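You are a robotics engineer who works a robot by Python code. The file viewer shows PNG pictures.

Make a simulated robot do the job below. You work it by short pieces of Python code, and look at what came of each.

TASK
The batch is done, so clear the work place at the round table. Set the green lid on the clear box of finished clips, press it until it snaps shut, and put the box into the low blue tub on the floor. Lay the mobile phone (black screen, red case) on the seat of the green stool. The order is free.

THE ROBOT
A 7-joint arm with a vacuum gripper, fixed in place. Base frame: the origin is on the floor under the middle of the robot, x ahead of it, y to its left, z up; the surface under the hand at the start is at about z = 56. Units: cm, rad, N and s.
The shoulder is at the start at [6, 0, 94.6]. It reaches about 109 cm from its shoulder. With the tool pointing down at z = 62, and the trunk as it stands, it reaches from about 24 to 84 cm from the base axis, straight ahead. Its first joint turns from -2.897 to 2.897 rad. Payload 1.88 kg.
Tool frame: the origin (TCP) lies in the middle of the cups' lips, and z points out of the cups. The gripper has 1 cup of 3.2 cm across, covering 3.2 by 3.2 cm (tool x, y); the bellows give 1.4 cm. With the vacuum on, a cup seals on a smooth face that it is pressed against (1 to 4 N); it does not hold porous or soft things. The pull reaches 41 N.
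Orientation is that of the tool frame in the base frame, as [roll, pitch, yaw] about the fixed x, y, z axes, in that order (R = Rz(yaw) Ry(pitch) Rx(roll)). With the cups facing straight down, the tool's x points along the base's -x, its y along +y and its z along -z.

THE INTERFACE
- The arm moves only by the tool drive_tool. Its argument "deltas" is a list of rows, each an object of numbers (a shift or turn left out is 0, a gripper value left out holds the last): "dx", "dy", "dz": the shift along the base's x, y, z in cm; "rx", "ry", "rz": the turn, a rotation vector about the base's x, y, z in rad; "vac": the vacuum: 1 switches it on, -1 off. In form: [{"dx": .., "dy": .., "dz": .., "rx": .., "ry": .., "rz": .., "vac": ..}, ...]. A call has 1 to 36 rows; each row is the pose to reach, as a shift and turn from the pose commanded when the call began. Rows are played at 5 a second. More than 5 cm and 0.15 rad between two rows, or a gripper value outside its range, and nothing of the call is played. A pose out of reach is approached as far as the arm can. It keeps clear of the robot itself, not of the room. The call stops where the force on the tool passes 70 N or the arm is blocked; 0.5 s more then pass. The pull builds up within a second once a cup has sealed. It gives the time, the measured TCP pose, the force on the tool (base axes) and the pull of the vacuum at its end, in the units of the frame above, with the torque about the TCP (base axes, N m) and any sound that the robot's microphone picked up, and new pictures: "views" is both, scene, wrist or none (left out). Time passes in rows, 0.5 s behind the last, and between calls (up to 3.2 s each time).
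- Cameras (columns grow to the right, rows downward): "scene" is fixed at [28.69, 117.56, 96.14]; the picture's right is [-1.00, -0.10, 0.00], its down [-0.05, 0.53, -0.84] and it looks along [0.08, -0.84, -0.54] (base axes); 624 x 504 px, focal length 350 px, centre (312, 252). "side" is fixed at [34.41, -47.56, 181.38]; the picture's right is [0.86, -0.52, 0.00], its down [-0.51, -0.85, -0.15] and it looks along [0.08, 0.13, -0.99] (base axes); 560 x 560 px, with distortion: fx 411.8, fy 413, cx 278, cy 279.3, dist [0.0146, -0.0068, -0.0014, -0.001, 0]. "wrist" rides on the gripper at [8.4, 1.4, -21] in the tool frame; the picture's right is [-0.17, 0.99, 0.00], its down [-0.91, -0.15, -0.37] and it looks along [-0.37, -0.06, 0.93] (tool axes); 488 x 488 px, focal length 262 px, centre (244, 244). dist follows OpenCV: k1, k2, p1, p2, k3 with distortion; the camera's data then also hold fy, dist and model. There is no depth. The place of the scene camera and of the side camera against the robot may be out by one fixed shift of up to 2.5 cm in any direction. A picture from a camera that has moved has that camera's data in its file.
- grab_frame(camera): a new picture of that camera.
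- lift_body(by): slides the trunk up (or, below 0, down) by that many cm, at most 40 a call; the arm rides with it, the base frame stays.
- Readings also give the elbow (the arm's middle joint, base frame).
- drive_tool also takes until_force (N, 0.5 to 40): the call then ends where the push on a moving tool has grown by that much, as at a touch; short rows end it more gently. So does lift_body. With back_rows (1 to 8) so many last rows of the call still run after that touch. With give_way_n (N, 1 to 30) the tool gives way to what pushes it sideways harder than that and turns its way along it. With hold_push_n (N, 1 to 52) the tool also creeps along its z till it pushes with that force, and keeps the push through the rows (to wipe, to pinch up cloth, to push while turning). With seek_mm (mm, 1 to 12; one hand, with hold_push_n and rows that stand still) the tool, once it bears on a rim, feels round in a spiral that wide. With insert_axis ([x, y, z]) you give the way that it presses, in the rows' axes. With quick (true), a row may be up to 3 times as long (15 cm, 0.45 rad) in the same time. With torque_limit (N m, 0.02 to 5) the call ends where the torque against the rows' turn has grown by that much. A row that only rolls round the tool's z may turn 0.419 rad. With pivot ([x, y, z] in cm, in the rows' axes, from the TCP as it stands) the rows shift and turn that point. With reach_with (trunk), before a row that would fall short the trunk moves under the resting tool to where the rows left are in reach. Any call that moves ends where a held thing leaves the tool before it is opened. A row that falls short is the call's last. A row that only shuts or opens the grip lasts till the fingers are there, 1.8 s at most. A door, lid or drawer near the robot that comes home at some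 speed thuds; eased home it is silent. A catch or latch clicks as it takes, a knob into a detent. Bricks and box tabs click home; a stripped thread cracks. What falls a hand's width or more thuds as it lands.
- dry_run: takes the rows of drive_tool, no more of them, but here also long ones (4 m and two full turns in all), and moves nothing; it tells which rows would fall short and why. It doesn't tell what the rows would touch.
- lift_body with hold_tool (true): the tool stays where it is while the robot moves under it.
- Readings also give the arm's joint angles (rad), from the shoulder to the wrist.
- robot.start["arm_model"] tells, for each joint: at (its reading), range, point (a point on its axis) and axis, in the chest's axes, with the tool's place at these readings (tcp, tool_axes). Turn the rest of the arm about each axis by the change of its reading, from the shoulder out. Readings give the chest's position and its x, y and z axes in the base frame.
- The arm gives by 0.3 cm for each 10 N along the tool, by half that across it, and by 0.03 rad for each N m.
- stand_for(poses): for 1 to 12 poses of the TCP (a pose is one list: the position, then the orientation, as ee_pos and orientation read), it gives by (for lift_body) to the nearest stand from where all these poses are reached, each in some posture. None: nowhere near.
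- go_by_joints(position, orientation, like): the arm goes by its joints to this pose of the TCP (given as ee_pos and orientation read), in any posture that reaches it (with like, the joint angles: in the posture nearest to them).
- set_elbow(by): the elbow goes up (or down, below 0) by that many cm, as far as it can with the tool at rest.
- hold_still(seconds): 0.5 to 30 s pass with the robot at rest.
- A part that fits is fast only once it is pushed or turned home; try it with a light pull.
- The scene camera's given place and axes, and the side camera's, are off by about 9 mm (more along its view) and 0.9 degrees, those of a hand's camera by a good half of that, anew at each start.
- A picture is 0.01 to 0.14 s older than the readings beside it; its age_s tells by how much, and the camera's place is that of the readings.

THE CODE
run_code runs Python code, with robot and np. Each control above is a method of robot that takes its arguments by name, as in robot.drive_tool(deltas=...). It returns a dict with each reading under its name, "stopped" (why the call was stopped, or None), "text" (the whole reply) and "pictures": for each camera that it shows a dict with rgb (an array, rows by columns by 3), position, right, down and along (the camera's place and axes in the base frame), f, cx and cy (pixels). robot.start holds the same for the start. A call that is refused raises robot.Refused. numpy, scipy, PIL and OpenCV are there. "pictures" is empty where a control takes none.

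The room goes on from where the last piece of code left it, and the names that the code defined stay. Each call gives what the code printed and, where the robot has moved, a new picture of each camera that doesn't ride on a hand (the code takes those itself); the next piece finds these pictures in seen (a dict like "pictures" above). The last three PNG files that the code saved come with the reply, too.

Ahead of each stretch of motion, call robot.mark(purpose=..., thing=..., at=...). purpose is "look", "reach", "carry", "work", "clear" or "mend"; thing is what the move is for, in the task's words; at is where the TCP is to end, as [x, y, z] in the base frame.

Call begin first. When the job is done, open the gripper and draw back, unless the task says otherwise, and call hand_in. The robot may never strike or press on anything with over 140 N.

Request:
begin()

```text
The code runs in /workdir/runs/start0.
t: 0.0
ee_pos: [55.54, 10.35, 89.55]
orientation: [3.141, 0.0, 3.141]
contact_force: [-0.1, 0.0, 0.0]
torque: [-0.03, -0.02, -0.04]
pull: 0.1
joint angles: [-0.202, 0.113, 0.29, 1.553, -0.4, 1.401, -0.197]
elbow: [19.29, 2.92, 130.87]
trunk travel left (down, up): [-38.9, 20.1]
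chest position: [0.06, 0.01, 94.53]
chest axes: [[1.0, 0.0002, -0.0004], [-0.0002, 1.0, -0.0005], [0.0004, 0.0005, 1.0]]
at 0 s; pictures: scene, side
```

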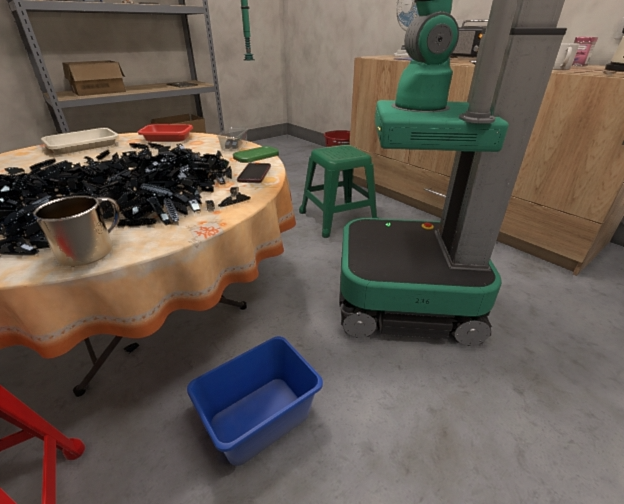

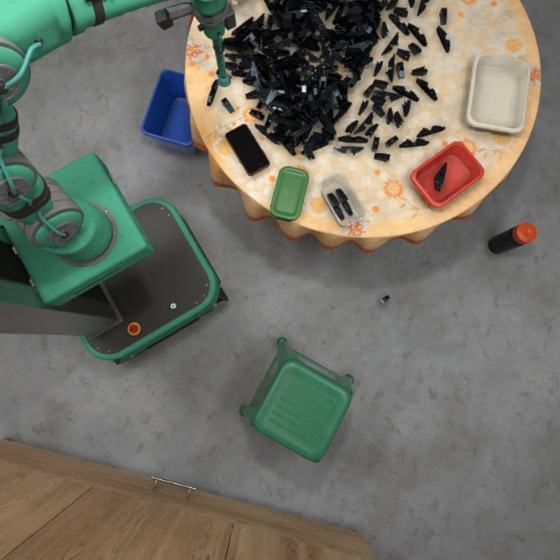

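```python
import cv2, json
from PIL import Image
s=robot.start
print(s.keys())
print(s['text'])
print(s['arm_model'])
for k,p in s['pictures'].items():
    print(k,{a:(b if a!='rgb' else b.shape) for a,b in p.items()})
w=robot.grab_frame(camera='wrist')
print(w['text'])
W0=w['pictures']['wrist']
print({a:(b if a!='rgb' else b.shape) for a,b in W0.items()})
SC0=s['pictures']['scene'];SD0=s['pictures']['side']
def crop(p,x0,y0,x1,y1,k,name):
    im=p['rgb'] if isinstance(p,dict) else p
    c=cv2.resize(np.ascontiguousarray(im[y0:y1,x0:x1]),None,fx=k,fy=k,interpolation=cv2.INTER_CUBIC)
    Image.fromarray(c).save(name)
crop(SD0,210,105,380,245,6,'a.png')
crop(SC0,200,110,300,200,10,'b.png')
crop(W0,0,0,488,488,2,'c.png')
```

```text
dict_keys(['stopped', 'text', 't', 'ee_pos', 'orientation', 'contact_force', 'torque', 'pull', 'joint angles', 'elbow', 'trunk travel left (down, up)', 'chest position', 'chest axes', 'pictures', 'arm_model'])
t: 0.0
ee_pos: [55.54, 10.35, 89.55]
orientation: [3.141, 0.0, 3.141]
contact_force: [-0.1, 0.0, 0.0]
torque: [-0.03, -0.02, -0.04]
pull: 0.1
joint angles: [-0.202, 0.113, 0.29, 1.553, -0.4, 1.401, -0.197]
elbow: [19.29, 2.92, 130.87]
trunk travel left (down, up): [-38.9, 20.1]
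chest position: [0.06, 0.01, 94.53]
chest axes: [[1.0, 0.0002, -0.0004], [-0.0002, 1.0, -0.0005], [0.0004, 0.0005, 1.0]]
{'at': [-0.20316, 0.1131, 0.29007, 1.55299, -0.39968, 1.40237, -0.19652], 'range': [[-2.86234, 2.86234], [-1.46608, 2.05949], [-0.45379, 1.65806], [0.03491, 2.56563], [-2.86234, 2.86234], [-2.86234, 2.86234], [-3.00197, 3.00197]], 'point': [[5.97, -0.04, -17.24], [5.96, -0.05, 0.06], [8.14, 0.39, 19.76], [19.31, 2.69, 36.46], [31.88, 5.28, 35.52], [55.49, 10.15, 25.76], [55.49, 10.15, 18.76]], 'axis': [[0.0004, 0.0005, -1.0], [-0.2018, 0.9794, 0.0004], [-0.2018, 0.9794, 0.0004], [-0.2018, 0.9794, 0.0004], [0.9078, 0.1872, -0.3754], [0.1692, 0.8495, -0.4997], [0.0005, 0.0005, -1.0]], 'slides': [False, False, False, False, False, False, False], 'tcp': [55.5, 10.16, -4.84], 'tool_axes': [[-1.0, -0.0002, -0.0005], [-0.0002, 1.0, 0.0005], [0.0005, 0.0005, -1.0]]}
scene {'position': array([ 28.69, 117.56,  96.14]), 'right': array([-0.9953, -0.0964,  0.    ]), 'down': array([-0.0517,  0.5344, -0.8437]), 'along': array([ 0.0813, -0.8397, -0.5369]), 'f': 349.9, 'cx': 312.0, 'cy': 252.0, 'age_s': 0.073, 'rgb': (504, 624, 3)}
wrist {'position': array([ 47.14,  11.64, 110.77]), 'right': array([ 1.654e-01,  9.862e-01, -1.000e-04]), 'down': array([ 0.915 , -0.1534,  0.3731]), 'along': array([ 0.368 , -0.0618, -0.9278]), 'f': 262.1, 'cx': 244.0, 'cy': 244.0, 'age_s': 0.026, 'rgb': (488, 488, 3)}
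side {'position': array([ 34.41, -47.56, 181.38]), 'right': array([ 0.8558, -0.5173,  0.    ]), 'down': array([-0.5114, -0.8459, -0.1512]), 'along': array([ 0.0782,  0.1294, -0.9885]), 'f': 411.8, 'cx': 278.0, 'cy': 279.3, 'fy': 413.0, 'dist': array([ 0.0146, -0.0068, -0.0014, -0.001 ,  0.    ]), 'model': 'radial', 'age_s': 0.056, 'rgb': (560, 560, 3)}
taken
{'position': array([ 47.14,  11.64, 110.77]), 'right': array([ 1.654e-01,  9.862e-01, -1.000e-04]), 'down': array([ 0.915 , -0.1534,  0.3731]), 'along': array([ 0.368 , -0.0618, -0.9278]), 'f': 262.1, 'cx': 244.0, 'cy': 244.0, 'age_s': 0.026, 'rgb': (488, 488, 3)}
at 0 s; pictures: a.png, b.png, c.png
```

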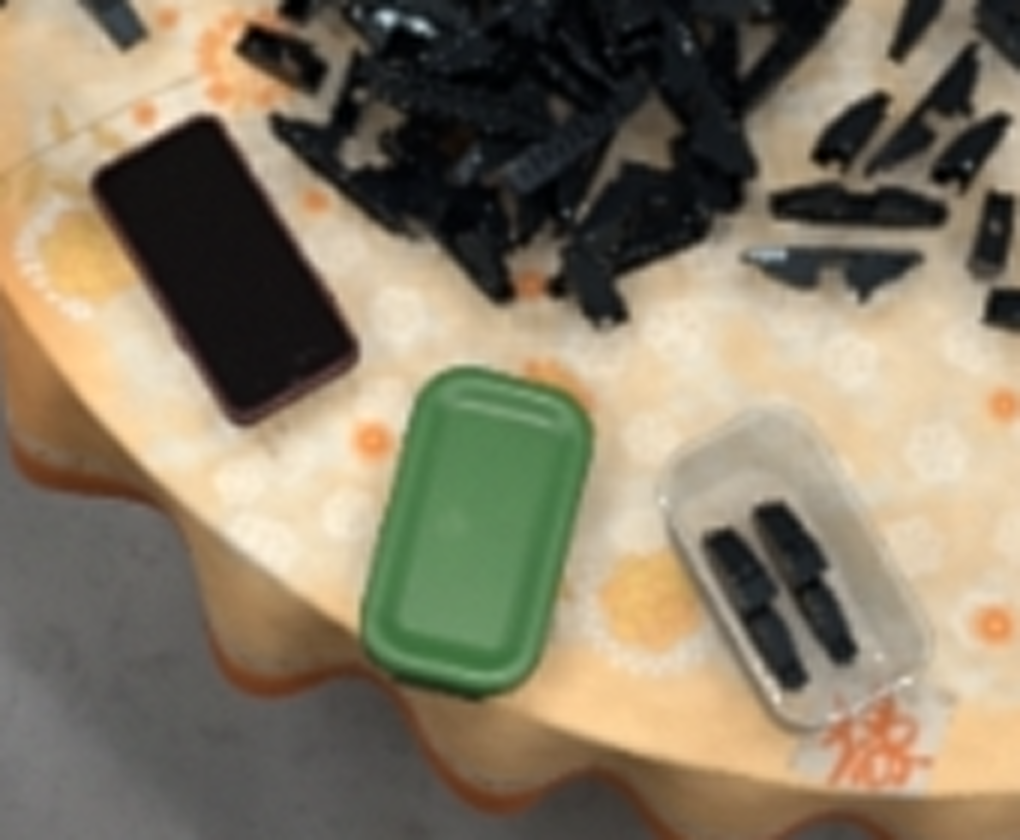

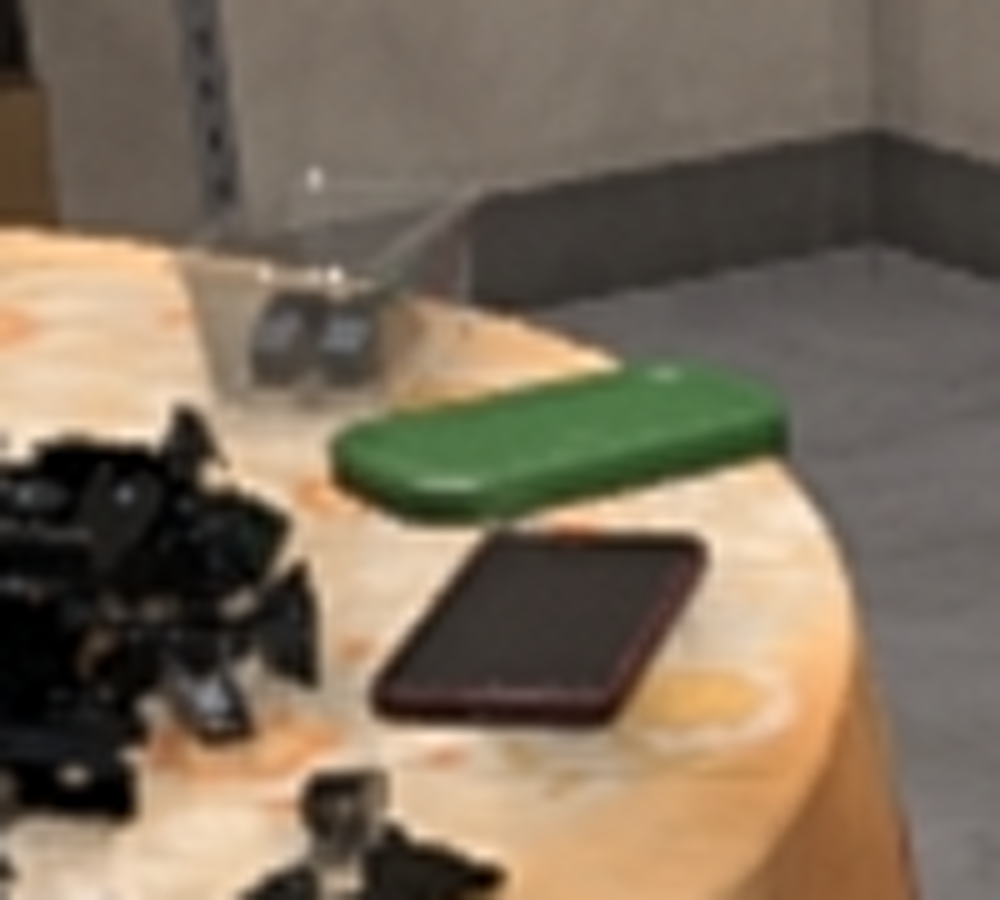

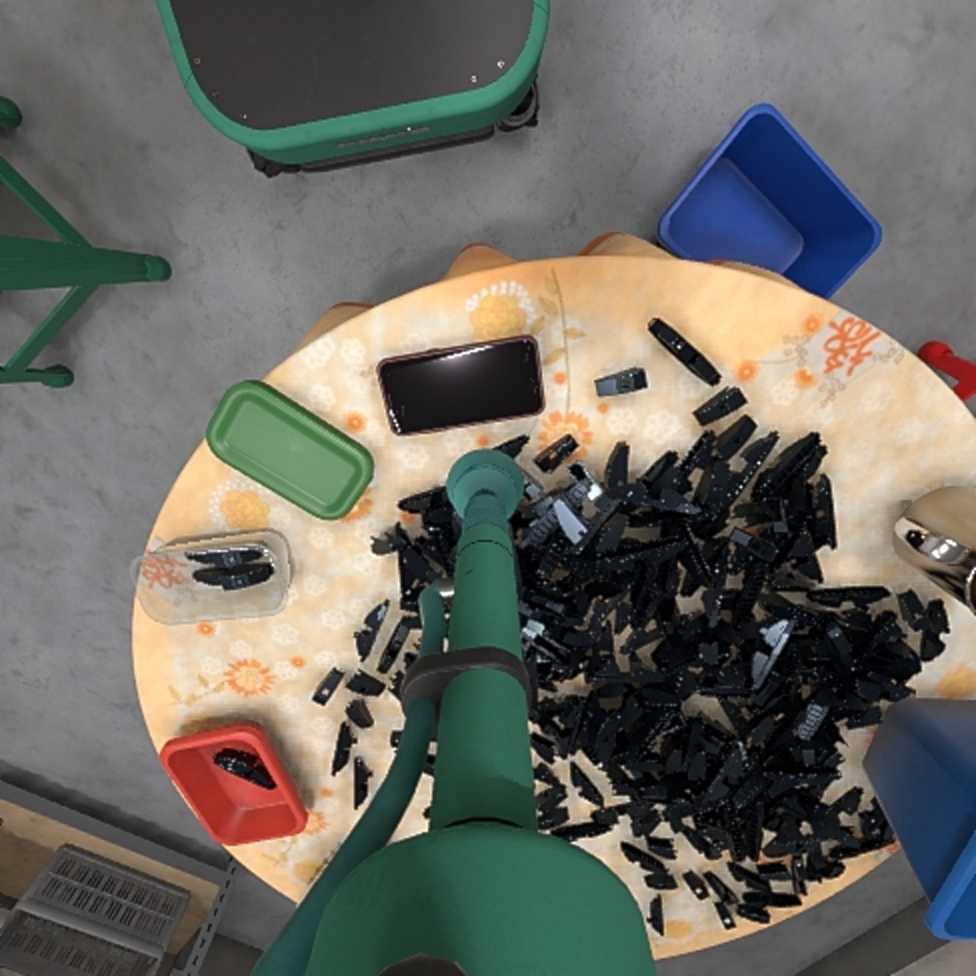

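```python
from scipy.spatial.transform import Rotation as Rot
from scipy.optimize import least_squares
np.set_printoptions(precision=3,suppress=True,linewidth=150)
def KD(p):
    K=np.array([[p['f'],0,p['cx']],[0,p.get('fy',p['f']),p['cy']],[0,0,1.]])
    return K,np.array(p.get('dist',np.zeros(5)),float)
def RC(p): return np.array([p['right'],p['down'],p['along']],float)
def ray(p,uv):
    K,D=KD(p)
    n=cv2.undistortPoints(np.array(uv,float).reshape(-1,1,2),K,D).reshape(-1,2)
    d=np.c_[n,np.ones(len(n))]@RC(p)
    return d/np.linalg.norm(d,axis=1)[:,None]
def onz(p,uv,z):
    d=ray(p,uv);o=np.array(p['position'])
    return o+d*((z-o[2])/d[:,2])[:,None]
def proj(p,X):
    K,D=KD(p)
    c=(np.array(X,float).reshape(-1,3)-p['position'])@RC(p).T
    return cv2.projectPoints(c,np.zeros(3),np.zeros(3),K,D)[0].reshape(-1,2)
def tri(obs):
    A=np.zeros((3,3));b=np.zeros(3)
    for p,uv in obs:
        d=ray(p,uv)[0];M=np.eye(3)-np.outer(d,d);A+=M;b+=M@p['position']
    X=np.linalg.solve(A,b)
    return X,[ (proj(p,X)[0]-uv).round(1).tolist() for p,uv in obs]
sd=lambda x,y:(210+x/6,105+y/6)
sc=lambda x,y:(200+x/10,110+y/10)
wr=lambda x,y:(x/2,y/2)
for n,a,b,c in [('ph1',sd(85,175),sc(612,702),wr(537,334)),('ph2',sd(215,107),sc(365,700),wr(546,412)),('ph3',sd(365,355),sc(490,533),wr(392,438)),('ph4',sd(238,432),sc(712,538),wr(376,359)),('lid',sd(478,530),sc(565,420),wr(289,449))]:
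    print(n,tri([(SD0,a),(SC0,b),(W0,c)]),tri([(SD0,a),(W0,c)])[0],onz(W0,c,57),onz(SD0,a,57))
print('tcp',proj(SD0,s['ee_pos']),proj(SC0,s['ee_pos']),proj(W0,s['ee_pos']))
print('box',tri([(SD0,sd(795,568)),(W0,wr(213,579)),(SC0,sc(330,228))]))
crop(SC0,170,320,340,480,6,'a.png')
crop(SD0,225,325,375,475,6,'b.png')
crop(SC0,285,130,395,245,8,'c.png')
```

```text
ph1 (array([53.621, 16.67 , 57.329]), [[1.4, 3.0], [1.7, -1.2], [6.1, 2.0]]) [52.721 15.137 62.398] [[53.082 15.551 57.   ]] [[53.799 17.97  57.   ]]
ph2 (array([61.556, 16.581, 57.016]), [[1.3, 3.1], [1.4, -1.1], [5.7, 1.6]]) [60.266 15.16  61.701] [[61.03  15.449 57.   ]] [[61.746 17.721 57.   ]]
ph3 (array([61.458,  0.345, 57.264]), [[2.0, 2.7], [1.8, -1.8], [6.7, 0.8]]) [60.305 -0.107 61.077] [[61.118 -1.073 57.   ]] [[61.435  1.54  57.   ]]
ph4 (array([53.461,  0.404, 57.255]), [[1.4, 2.2], [2.3, -1.5], [6.1, 2.5]]) [52.707  0.016 60.401] [[52.809 -0.74  57.   ]] [[53.487  1.346 57.   ]]
lid (array([ 61.162, -10.789,  57.84 ]), [[0.7, 2.2], [2.2, -1.4], [6.3, 3.1]]) [ 60.254 -10.849  60.259] [[ 60.484 -12.263  57.   ]] [[61.539 -9.799 57.   ]]
tcp [[228.753  88.573]] [[252.107  57.869]] [[245.368 243.618]]
box (array([ 72.939, -21.794,  61.769]), [[0.5, 1.9], [5.6, 2.5], [2.0, -1.0]])
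at 0 s; pictures: a.png, b.png, c.png
```

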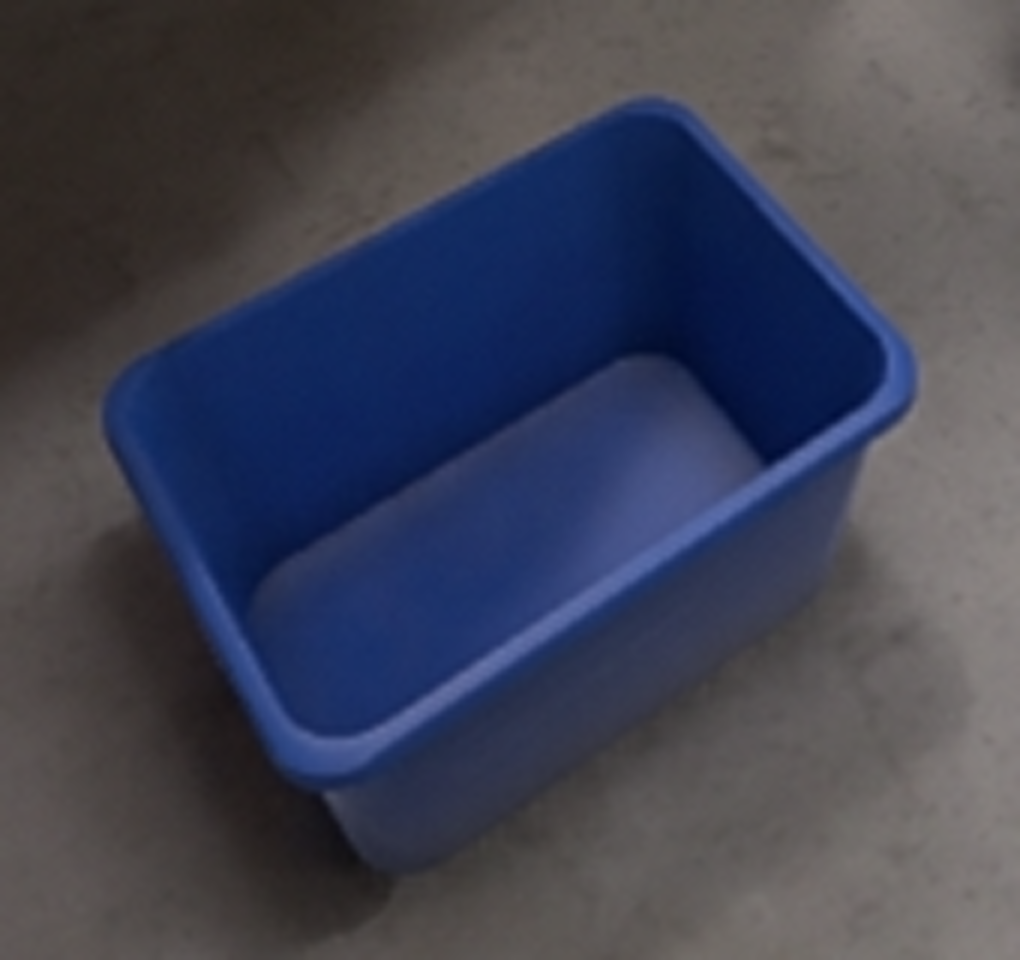

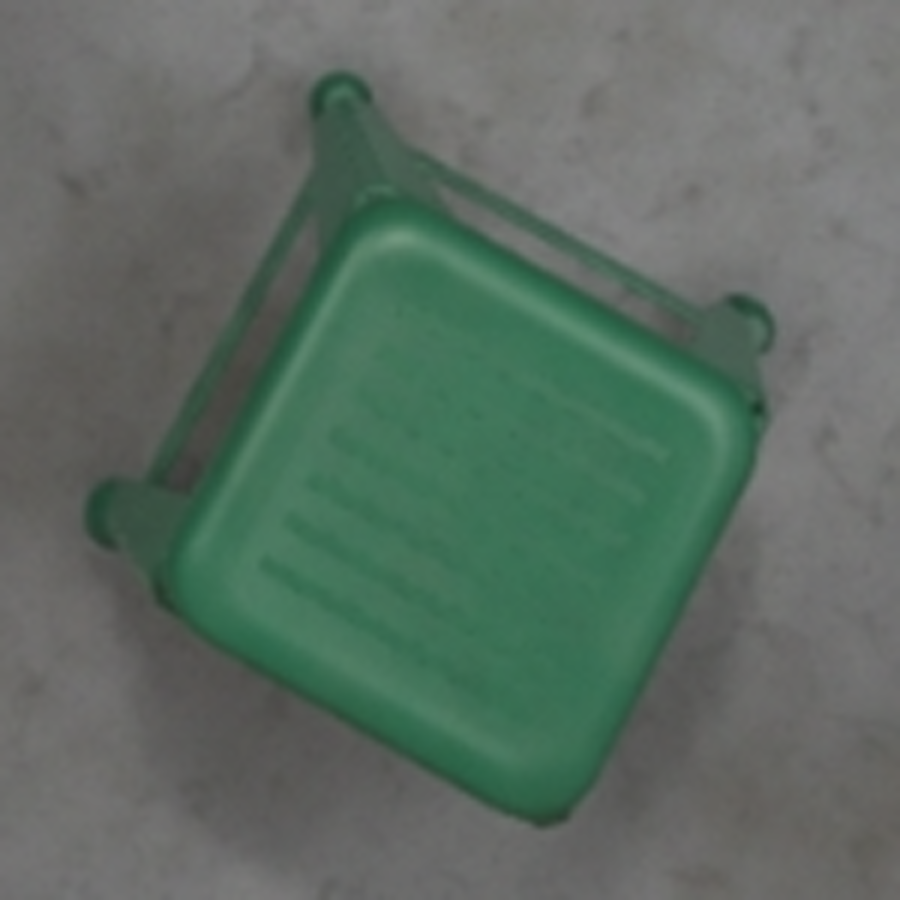

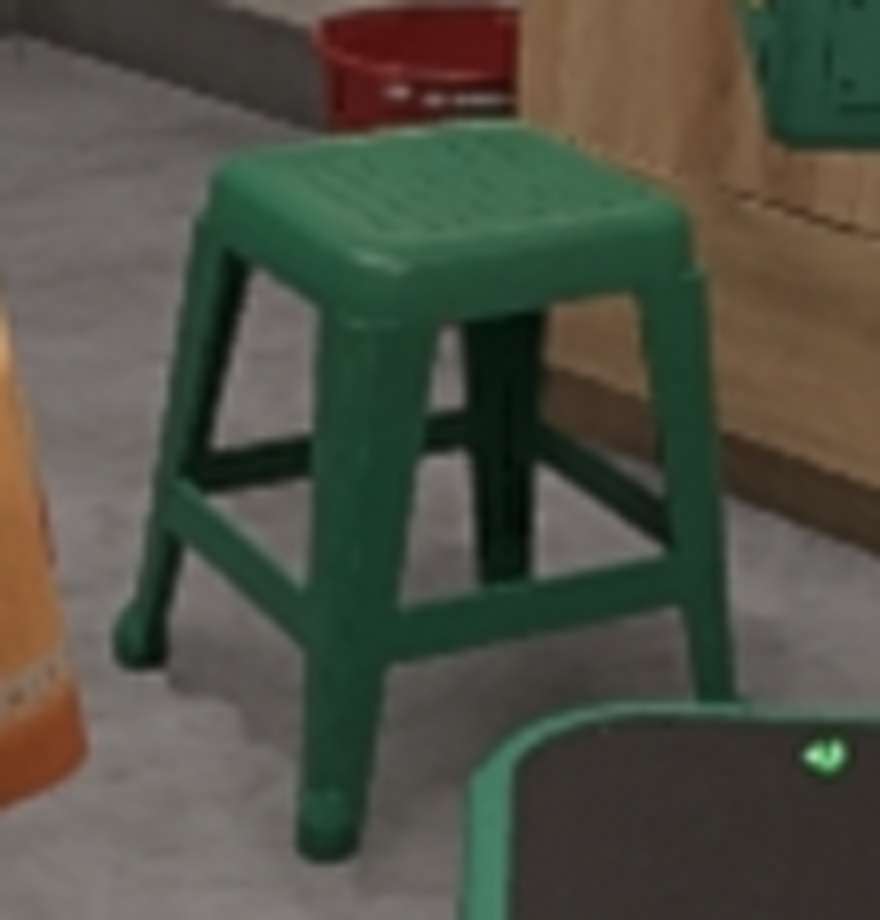

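```python
crop(SD0,130,30,260,160,8,'a.png')
crop(SC0,225,25,275,75,16,'b.png')
crop(W0,205,205,285,285,12,'c.png')
```

```text
at 0 s; pictures: a.png, b.png, c.png
```

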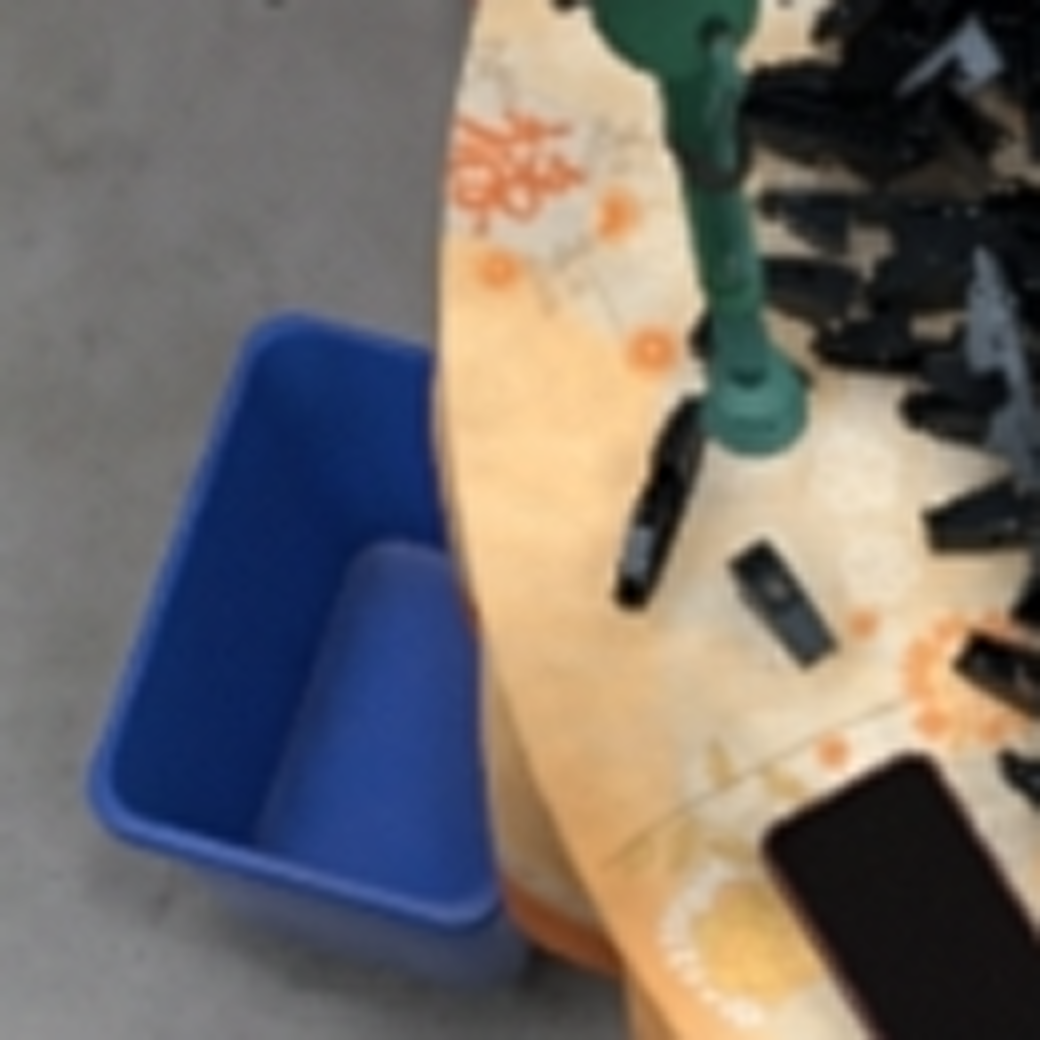

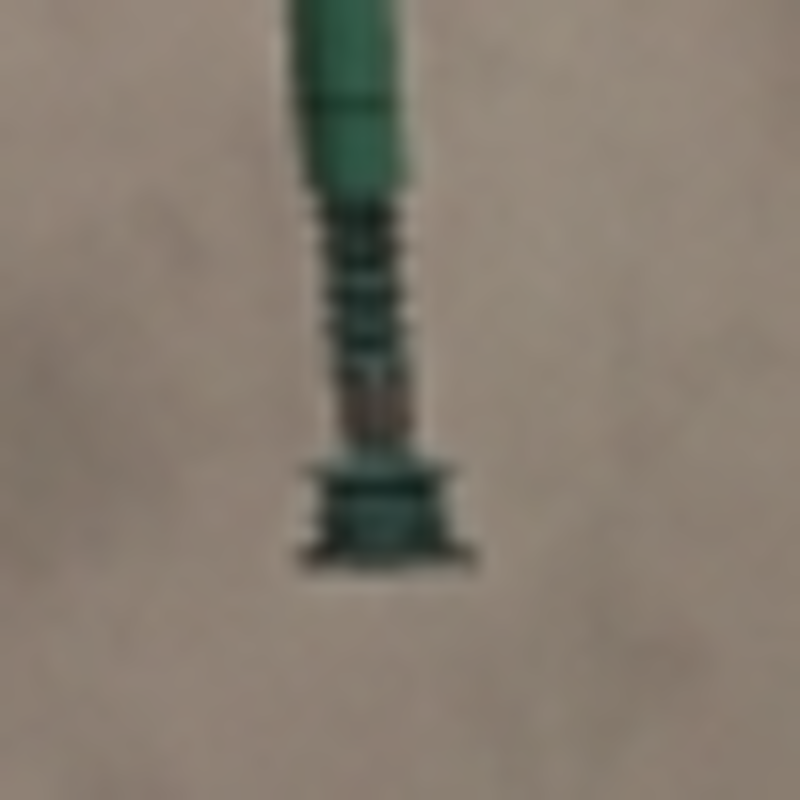

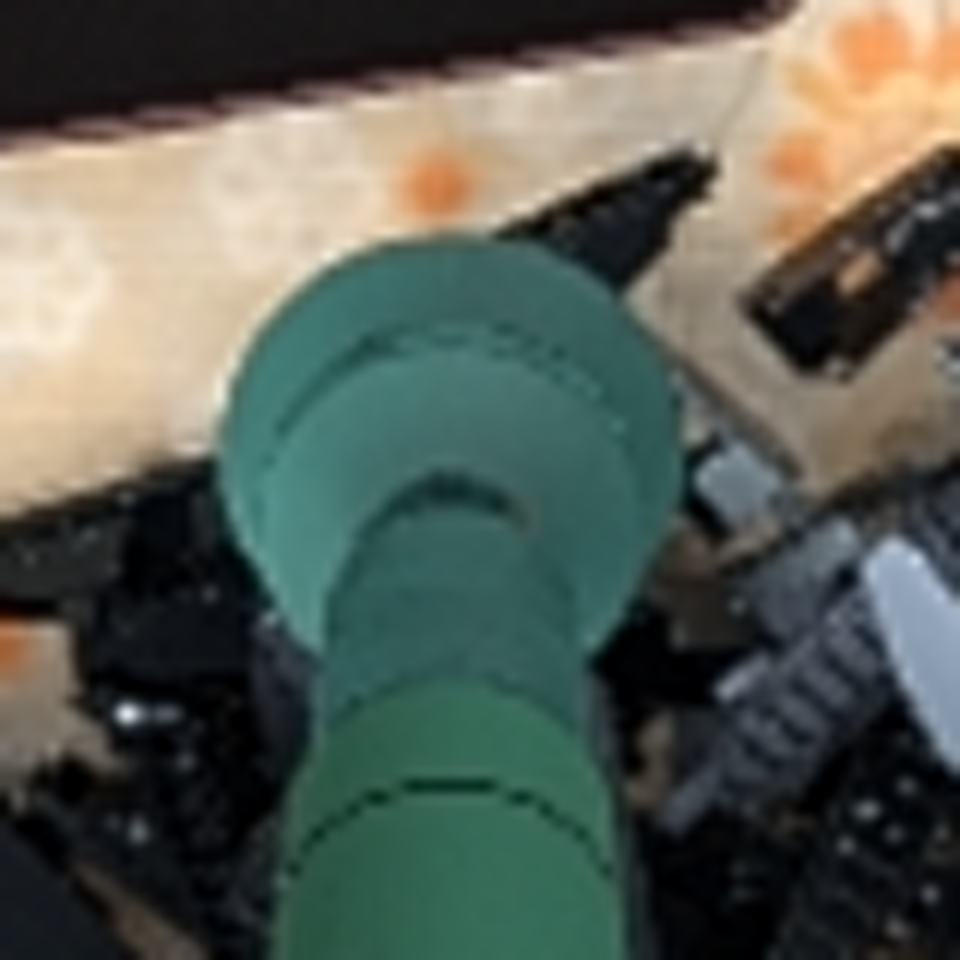

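```python
from scipy import ndimage as ndi
def dots(p,amin=4,amax=400):
    im=p['rgb'].astype(float)
    f=(im[...,0]-im[...,1])/(im[...,0]+10)
    f=ndi.gaussian_filter(f,0.7)
    m=(f>0.27)&(im[...,0]>170)
    lab,n=ndi.label(m)
    out=[]
    for i,sl in enumerate(ndi.find_objects(lab)):
        mm=lab==i+1
        a=mm.sum()
        if a<amin or a>amax: continue
        y,x=np.nonzero(mm);wt=f[mm]-0.25
        out.append((np.average(x,weights=wt)+.5,np.average(y,weights=wt)+.5,a))
    return np.array(out)
dW=dots(W0,2);dS=dots(SD0,2)
XW=onz(W0,dW[:,:2],56);XS=onz(SD0,dS[:,:2],56)
def show(p,pts,name,k=2,box=None):
    im=p['rgb']
    x0,y0,x1,y1=box or (0,0,im.shape[1],im.shape[0])
    c=cv2.resize(np.ascontiguousarray(im[y0:y1,x0:x1]),None,fx=k,fy=k,interpolation=cv2.INTER_CUBIC)
    for i,q in enumerate(pts):
        u=(int((q[0]-x0)*k),int((q[1]-y0)*k))
        cv2.circle(c,u,2,(0,0,255),-1);cv2.putText(c,str(i),(u[0]+4,u[1]),0,0.45,(0,60,255),1)
    Image.fromarray(c).save(name)
show(W0,dW,'a.png',3,(50,110,488,488));show(SD0,dS,'b.png',4,(180,0,545,250))
crop(SC0,120,120,300,260,7,'c.png')
```

```text
at 0 s; pictures: a.png, b.png, c.png
```

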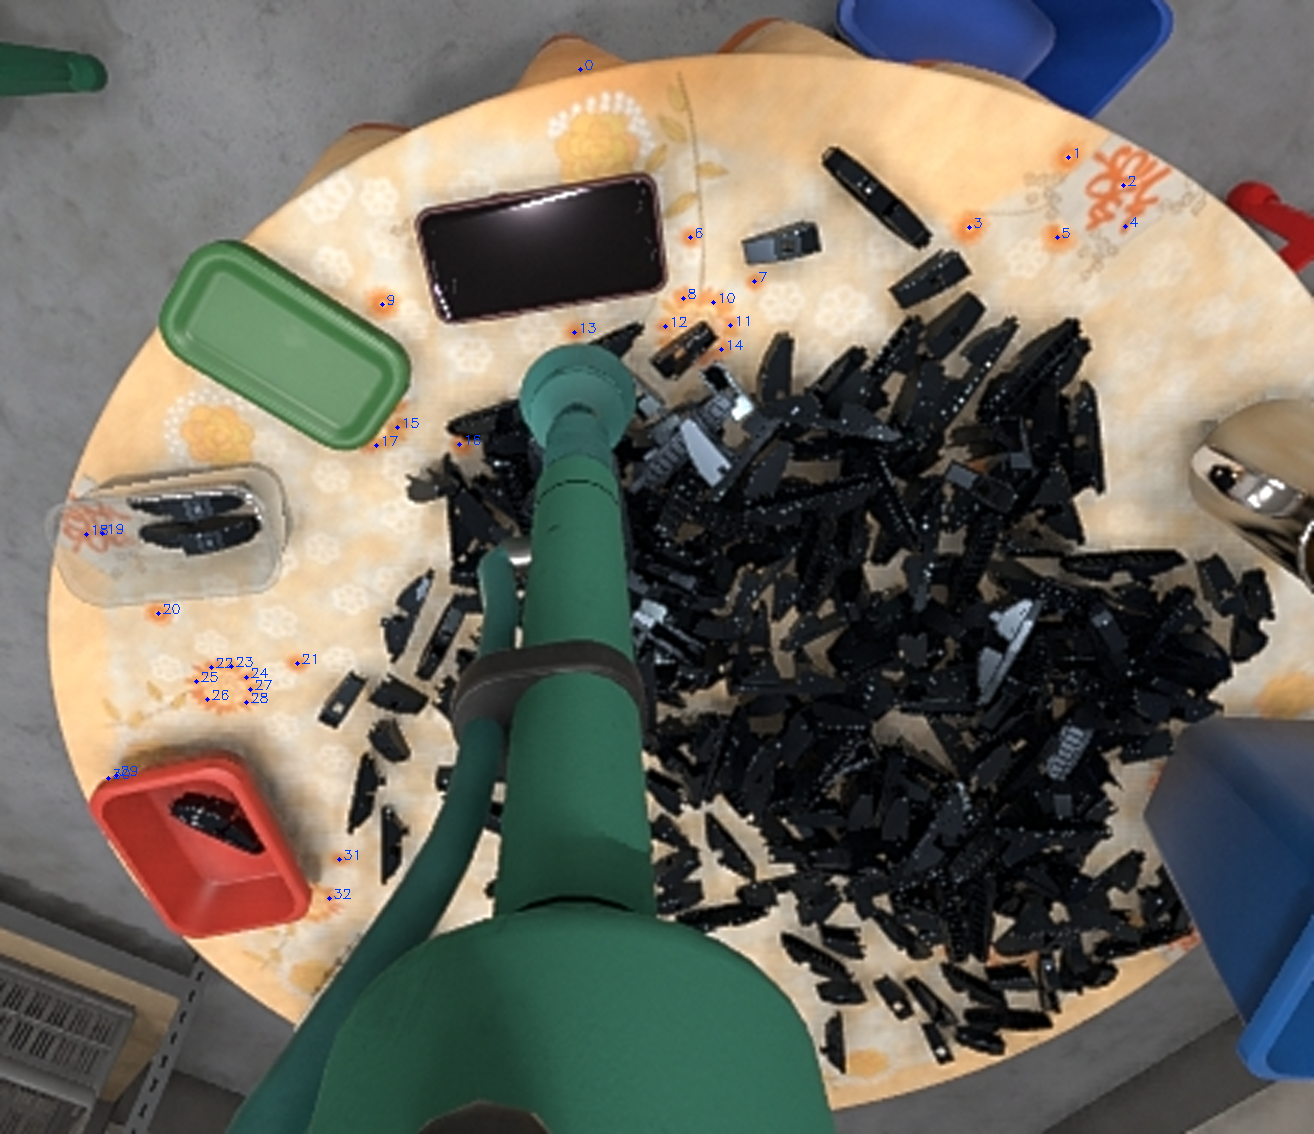

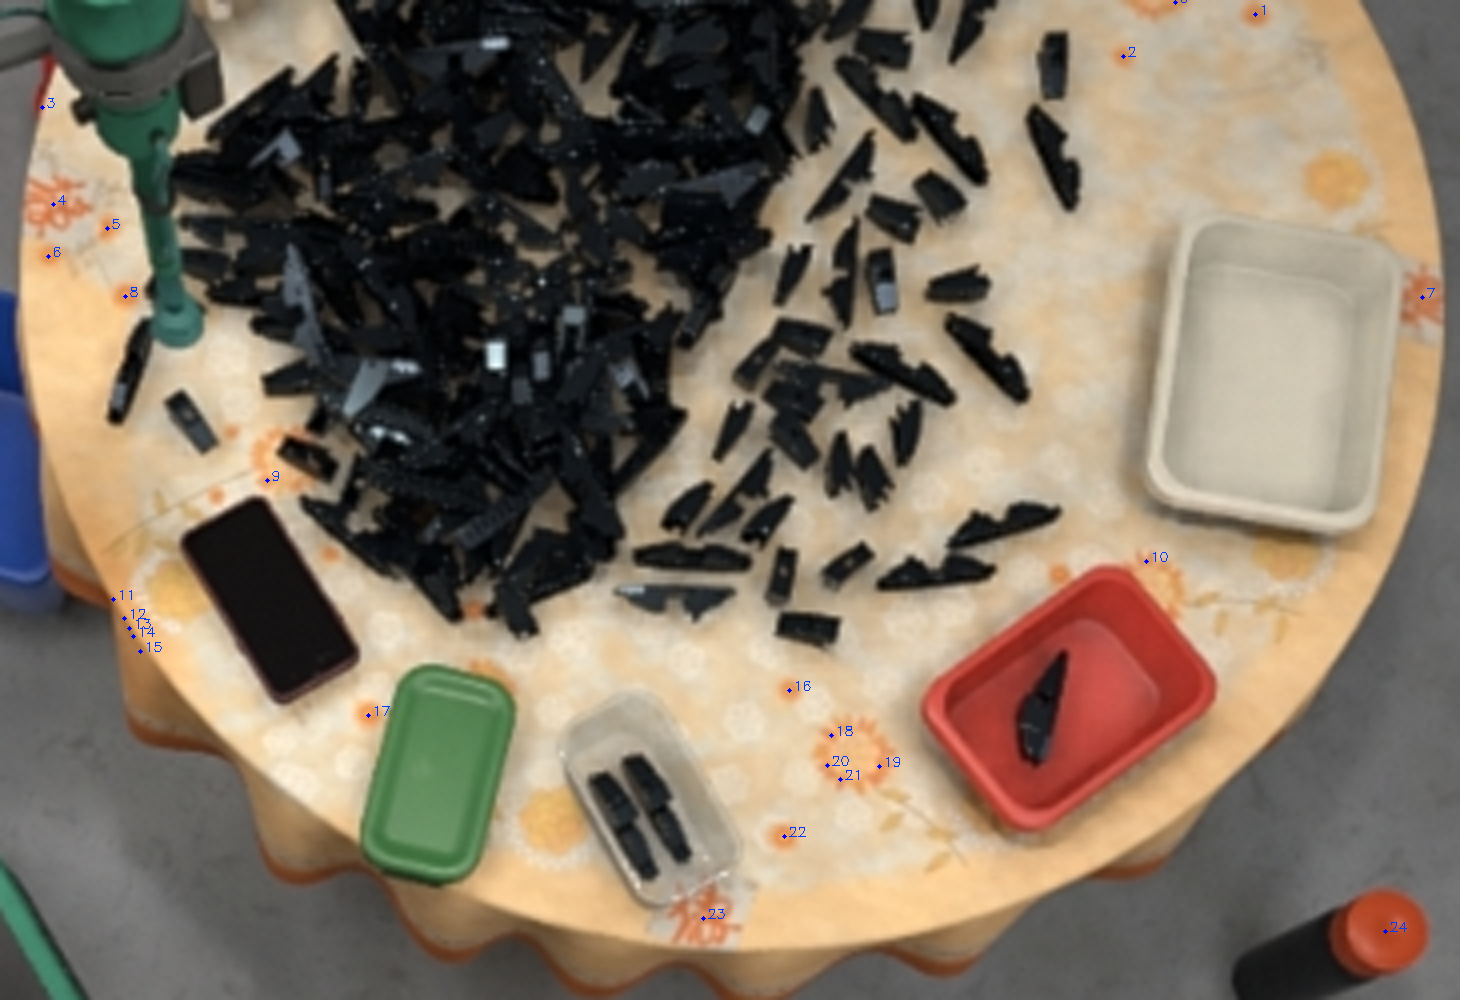

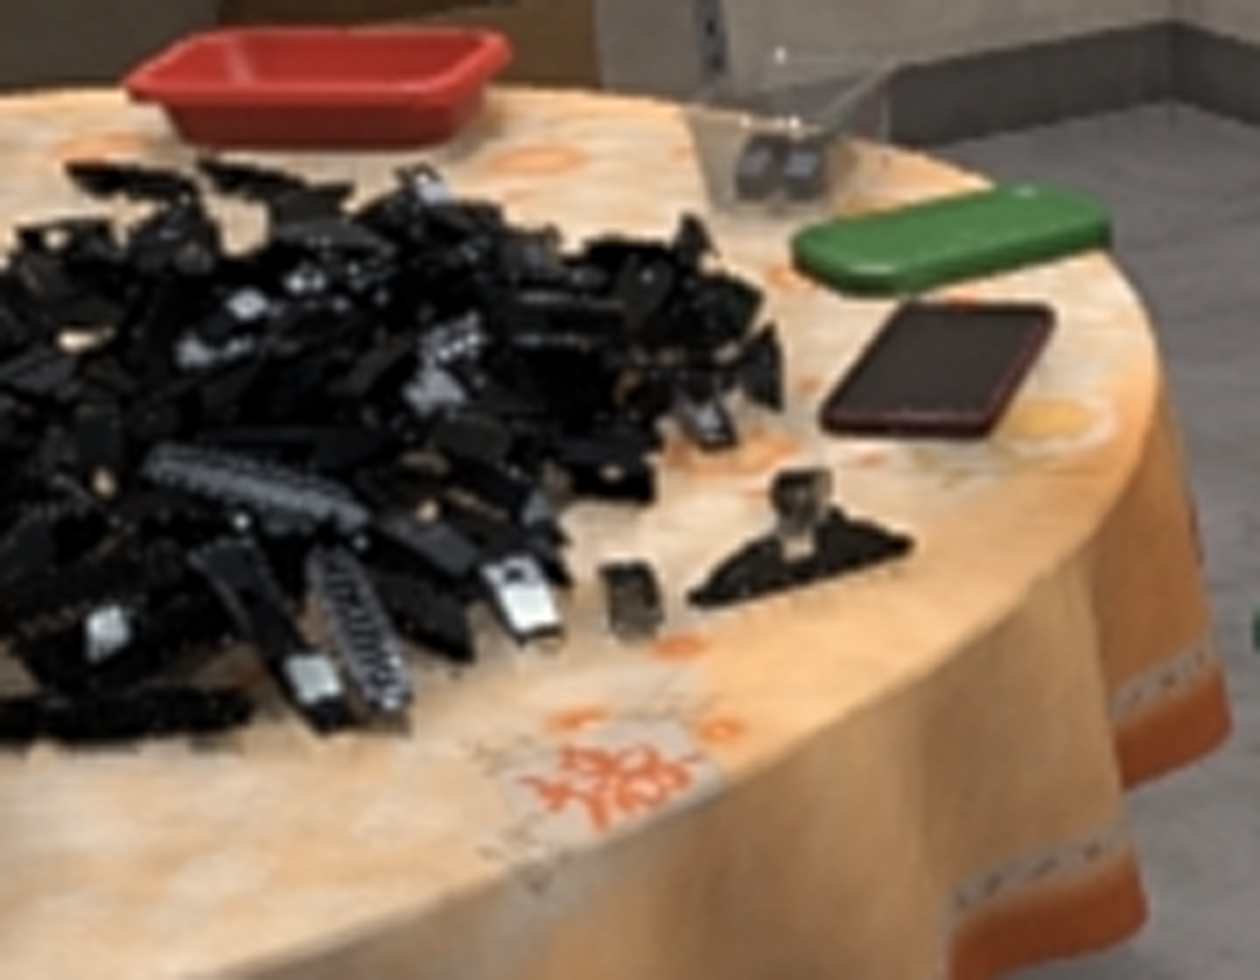

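```python
def cor(p,v):
    # v: shift (cam axes, cm) and rotation (cam axes)
    q=dict(p);R=RC(p)
    q['position']=np.array(p['position'])+R.T@v[:3]
    R2=(R.T@Rot.from_rotvec(v[3:6]).as_matrix()).T
    q['right'],q['down'],q['along']=R2
    return q
s4=lambda x,y:(180+x/4,y/4)
c7=lambda x,y:(120+x/7,120+y/7)
s8=lambda x,y:(130+x/8,30+y/8)
ct=lambda x,y:(170+x/6,320+y/6)
ss=lambda x,y:(225+x/6,325+y/6)
cs=lambda x,y:(285+x/8,130+y/8)
# name: (kind, [(cam, pic, uv, sigma)])
PT={
 'd1':('T',[('w',W0,dW[1,:2],.4),('d',SD0,dS[6,:2],.4),('c',SC0,c7(720,729),.5)]),
 'd3':('T',[('w',W0,dW[3,:2],.4),('d',SD0,dS[8,:2],.4),('c',SC0,c7(680,647),.5)]),
 'd5':('T',[('w',W0,dW[5,:2],.4),('d',SD0,dS[5,:2],.4),('c',SC0,c7(578,719),.5)]),
 'd6':('T',[('w',W0,dW[6,:2],.4),('d',SD0,s8(832,752),.4),('c',SC0,c7(872,461),.5)]),
 'd7':('T',[('w',W0,dW[7,:2],.4),('d',SD0,s8(862,625),.4)]),
 'd13':('T',[('w',W0,dW[13,:2],.4),('d',SD0,sd(316,201),.4),('c',SC0,c7(808,384),.5)]),
 'd9':('T',[('w',W0,dW[9,:2],.4),('d',SD0,dS[17,:2],.4)]),
 'd20':('T',[('w',W0,dW[20,:2],.4),('d',SD0,dS[22,:2],.4)]),
 'd21':('T',[('w',W0,dW[21,:2],.4),('d',SD0,dS[16,:2],.4)]),
 'd31':('T',[('w',W0,dW[31,:2],.4),('d',SD0,s4(1060,574),.4)]),
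 'sun':('T',[('w',W0,(50+224/3,110+686/3),.7),('d',SD0,s4(855,755),.7),('c',SC0,c7(535,158),.7)]),
 'tubA':('F',[('w',W0,wr(764,107),1.5),('d',SD0,s8(105,812),1.5),('c',SC0,ct(903,378),1.5)]),
 'tubB':('F',[('w',W0,wr(878,236),1.5),('d',SD0,s8(275,325),1.5),('c',SC0,ct(318,760),1.5)]),
 'tubC':('F',[('w',W0,wr(661,226),1.5),('d',SD0,s8(480,915),1.5),('c',SC0,ct(655,103),1.5)]),
 'foot':('F',[('w',W0,wr(158,268),1.5),('d',SD0,ss(341,100),1.5),('c',SC0,cs(328,825),1.5)]),
 'foot2':('F',[('w',W0,wr(60,376),1.5),('d',SD0,ss(745,325),1.5),('c',SC0,cs(140,640),1.5)]),
 'seat':('F',[('d',SD0,ss(465,512),1.5),('c',SC0,cs(450,185),1.5)]),
}
FIX=[('w',W0,(242.67,242.5),.4,np.array(s['ee_pos'])),('d',SD0,s8(756,408),.5,np.array(s['ee_pos'])),('c',SC0,(225+388/16,25+562/16),.5,np.array(s['ee_pos']))]
def BA(PT,FIX,zt=(56,.4)):
    names=list(PT)
    X0=[tri([(o[1],np.array(o[2])) for o in PT[n][1]])[0] for n in names]
    x0=np.r_[np.zeros(18),zt[0],np.ravel(X0)]
    def res(x):
        V={'w':x[:6],'d':x[6:12],'c':x[12:18]}
        r=[x[:3]/.35,x[3:6]/.006,x[6:9]/1.5,x[9:12]/.011,x[12:15]/1.5,x[15:18]/.011,[(x[18]-zt[0])/zt[1]]]
        cache={}
        def C(c,p):
            if id(p) not in cache: cache[id(p)]=cor(p,V[c])
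            return cache[id(p)]
        for i,n in enumerate(names):
            X=x[19+3*i:22+3*i]
            if PT[n][0]=='T': r.append([(X[2]-x[18])/.02])
            for c,p,uv,sg in PT[n][1]: r.append((proj(C(c,p),X)[0]-uv)/sg)
        for c,p,uv,sg,X in FIX: r.append((proj(C(c,p),X)[0]-uv)/sg)
        return np.concatenate(r)
    o=least_squares(res,x0)
    x=o.x
    return {'w':x[:6],'d':x[6:12],'c':x[12:18]},x[18],{n:x[19+3*i:22+3*i] for i,n in enumerate(names)},o
V,zt,P,o=BA(PT,FIX)
print(V,zt,o.cost,len(o.fun)-len(o.x));
for n in P: print(n,P[n])
Wc,Dc,Cc=cor(W0,V['w']),cor(SD0,V['d']),cor(SC0,V['c'])
ph=[]
for n,a,b,c in [('ph1',sd(85,175),sc(612,702),wr(537,334)),('ph2',sd(215,107),sc(365,700),wr(546,412)),('ph3',sd(365,355),sc(490,533),wr(392,438)),('ph4',sd(238,432),sc(712,538),wr(376,359)),('lid',sd(478,530),sc(565,420),wr(289,449))]:
    t=tri([(Dc,a),(Cc,b),(Wc,c)]);print(n,t);ph.append(t[0])
print(np.mean(ph[:4],0))
zr=np.mean([P[k][2] for k in('tubA','tubB','tubC')])
print(onz(Cc,[ct(903,378),ct(318,760),ct(115,400),ct(655,103)],zr))
print(onz(Cc,[ct(650,352),ct(248,600),ct(395,875)],0.3))
print(onz(Dc,[ss(370,178),ss(778,400),ss(555,848),ss(145,600)],P['seat'][2]-1.5))
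```

```text
{'w': array([ 0.247, -0.004,  0.189, -0.004, -0.001, -0.   ]), 'd': array([ 1.075,  1.332, -0.061, -0.004, -0.   , -0.001]), 'c': array([ 0.353, -0.752, -0.154, -0.001,  0.007, -0.004])} 55.97105011249738 4.230886050030431 56
d1 [57.147 42.939 55.972]
d3 [60.781 36.546 55.971]
d5 [62.482 42.584 55.971]
d6 [58.299 17.575 55.97 ]
d7 [62.153 21.711 55.971]
d13 [63.706  8.54  55.971]
d9 [59.395 -4.684 55.971]
d20 [ 82.238 -30.214  55.972]
d21 [ 89.235 -20.285  55.971]
d31 [113.103 -23.382  55.971]
sun [ 90.662 -27.426  55.971]
tubA [31.092 56.375 15.979]
tubB [52.176 75.604 15.971]
tubC [45.003 40.749 15.809]
foot [ 35.738 -50.265   2.246]
foot2 [ 51.956 -78.56    1.938]
seat [ 29.817 -72.864  40.04 ]
ph1 (array([53.472, 15.622, 57.193]), [[-0.5, 0.1], [-0.2, 0.0], [-0.2, 0.6]])
ph2 (array([61.421, 15.523, 56.891]), [[-0.5, 0.2], [-0.4, 0.0], [-0.4, 0.4]])
ph3 (array([61.357, -0.77 , 56.958]), [[0.3, 0.2], [0.0, -0.2], [0.5, -0.4]])
ph4 (array([53.318, -0.707, 56.929]), [[-0.4, -0.2], [0.4, 0.3], [-0.4, 1.1]])
lid (array([ 61.079, -12.022,  57.439]), [[-0.8, 0.2], [0.4, 0.3], [-0.1, 1.9]])
[57.392  7.417 56.993]
[[31.198 56.322 15.92 ]
 [52.223 75.592 15.92 ]
 [66.103 60.909 15.92 ]
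 [45.213 40.899 15.92 ]]
[[45.6   44.254  0.3  ]
 [62.585 60.331  0.3  ]
 [51.964 72.088  0.3  ]]
[[ 34.74  -54.76   38.54 ]
 [ 47.991 -77.038  38.54 ]
 [ 24.75  -90.685  38.54 ]
 [ 12.151 -67.929  38.54 ]]
at 0 s; pictures: none, as the robot has not moved
```

```python
def ori(yaw): return [np.pi,0,float((np.pi+yaw+np.pi)%(2*np.pi)-np.pi)]
def pose(p,yaw): return [float(a) for a in p]+ori(yaw)
for n,ps in [('stool',[pose((29.8,-72.8,40),-1.05)]),('stool+phone',[pose((29.8,-72.8,40),-1.05),pose((57.4,7.4,56),0),pose((57.4,7.4,70),0)]),
  ('box',[pose((72.8,-22.8,61),0),pose((61,-12,57),-.7)]),('tub',[pose((48,59,6),-.78)]),('tub2',[pose((46,57,6),-.78)]),('tub+',[pose((48,59,6),-.78),pose((48,59,72),-.78)]),
  ('all',[pose((29.8,-72.8,40),-1.05),pose((57.4,7.4,56),0),pose((72.8,-22.8,75),0),pose((48,59,6),-.78)])]:
    print(n,robot.stand_for(poses=ps)['text'])
print(robot.dry_run(deltas=[dict(dx=1.9,dy=-2.9,dz=-33),dict(dx=1.9,dy=-2.9,dz=-24),dict(dx=-5,dy=-40,dz=-24,rz=-.5),dict(dx=-25.7,dy=-83.1,dz=-35,rz=-1.05),dict(dx=-25.7,dy=-83.1,dz=-49.5,rz=-1.05)])['text'])
# table circle
e=onz(Dc,[s4(20,250),s4(75,520),s4(250,762),s4(500,908),s4(780,947),s4(1050,893),s4(1300,700),s4(1443,350),s4(1400,80)],56)
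o=least_squares(lambda x:np.hypot(e[:,0]-x[0],e[:,1]-x[1])-x[2],[100,10,50]);print(o.x,o.fun)
print(onz(Cc,[(78,262),(72,450)],[56,2]))
```

```text
stool by: None
stool+phone by: None
box by: 0.0
tub by: None
tub2 by: None
tub+ by: None
all by: None
would fall short: row 5 (row 5: the arm is stretched; short by 6.1 cm and 0.0 rad; the last pose is in reach with the trunk moved by -10.0 cm; with reach_with the robot looks for a place from which the rows are in reach)
[105.57   13.803  58.797] [ 0.138 -0.181 -0.024  0.069 -0.148  0.342 -0.187 -0.048  0.039]
[[81.723 62.192 56.   ]
 [95.97  73.153  2.   ]]
at 0 s; pictures: scene, side
```

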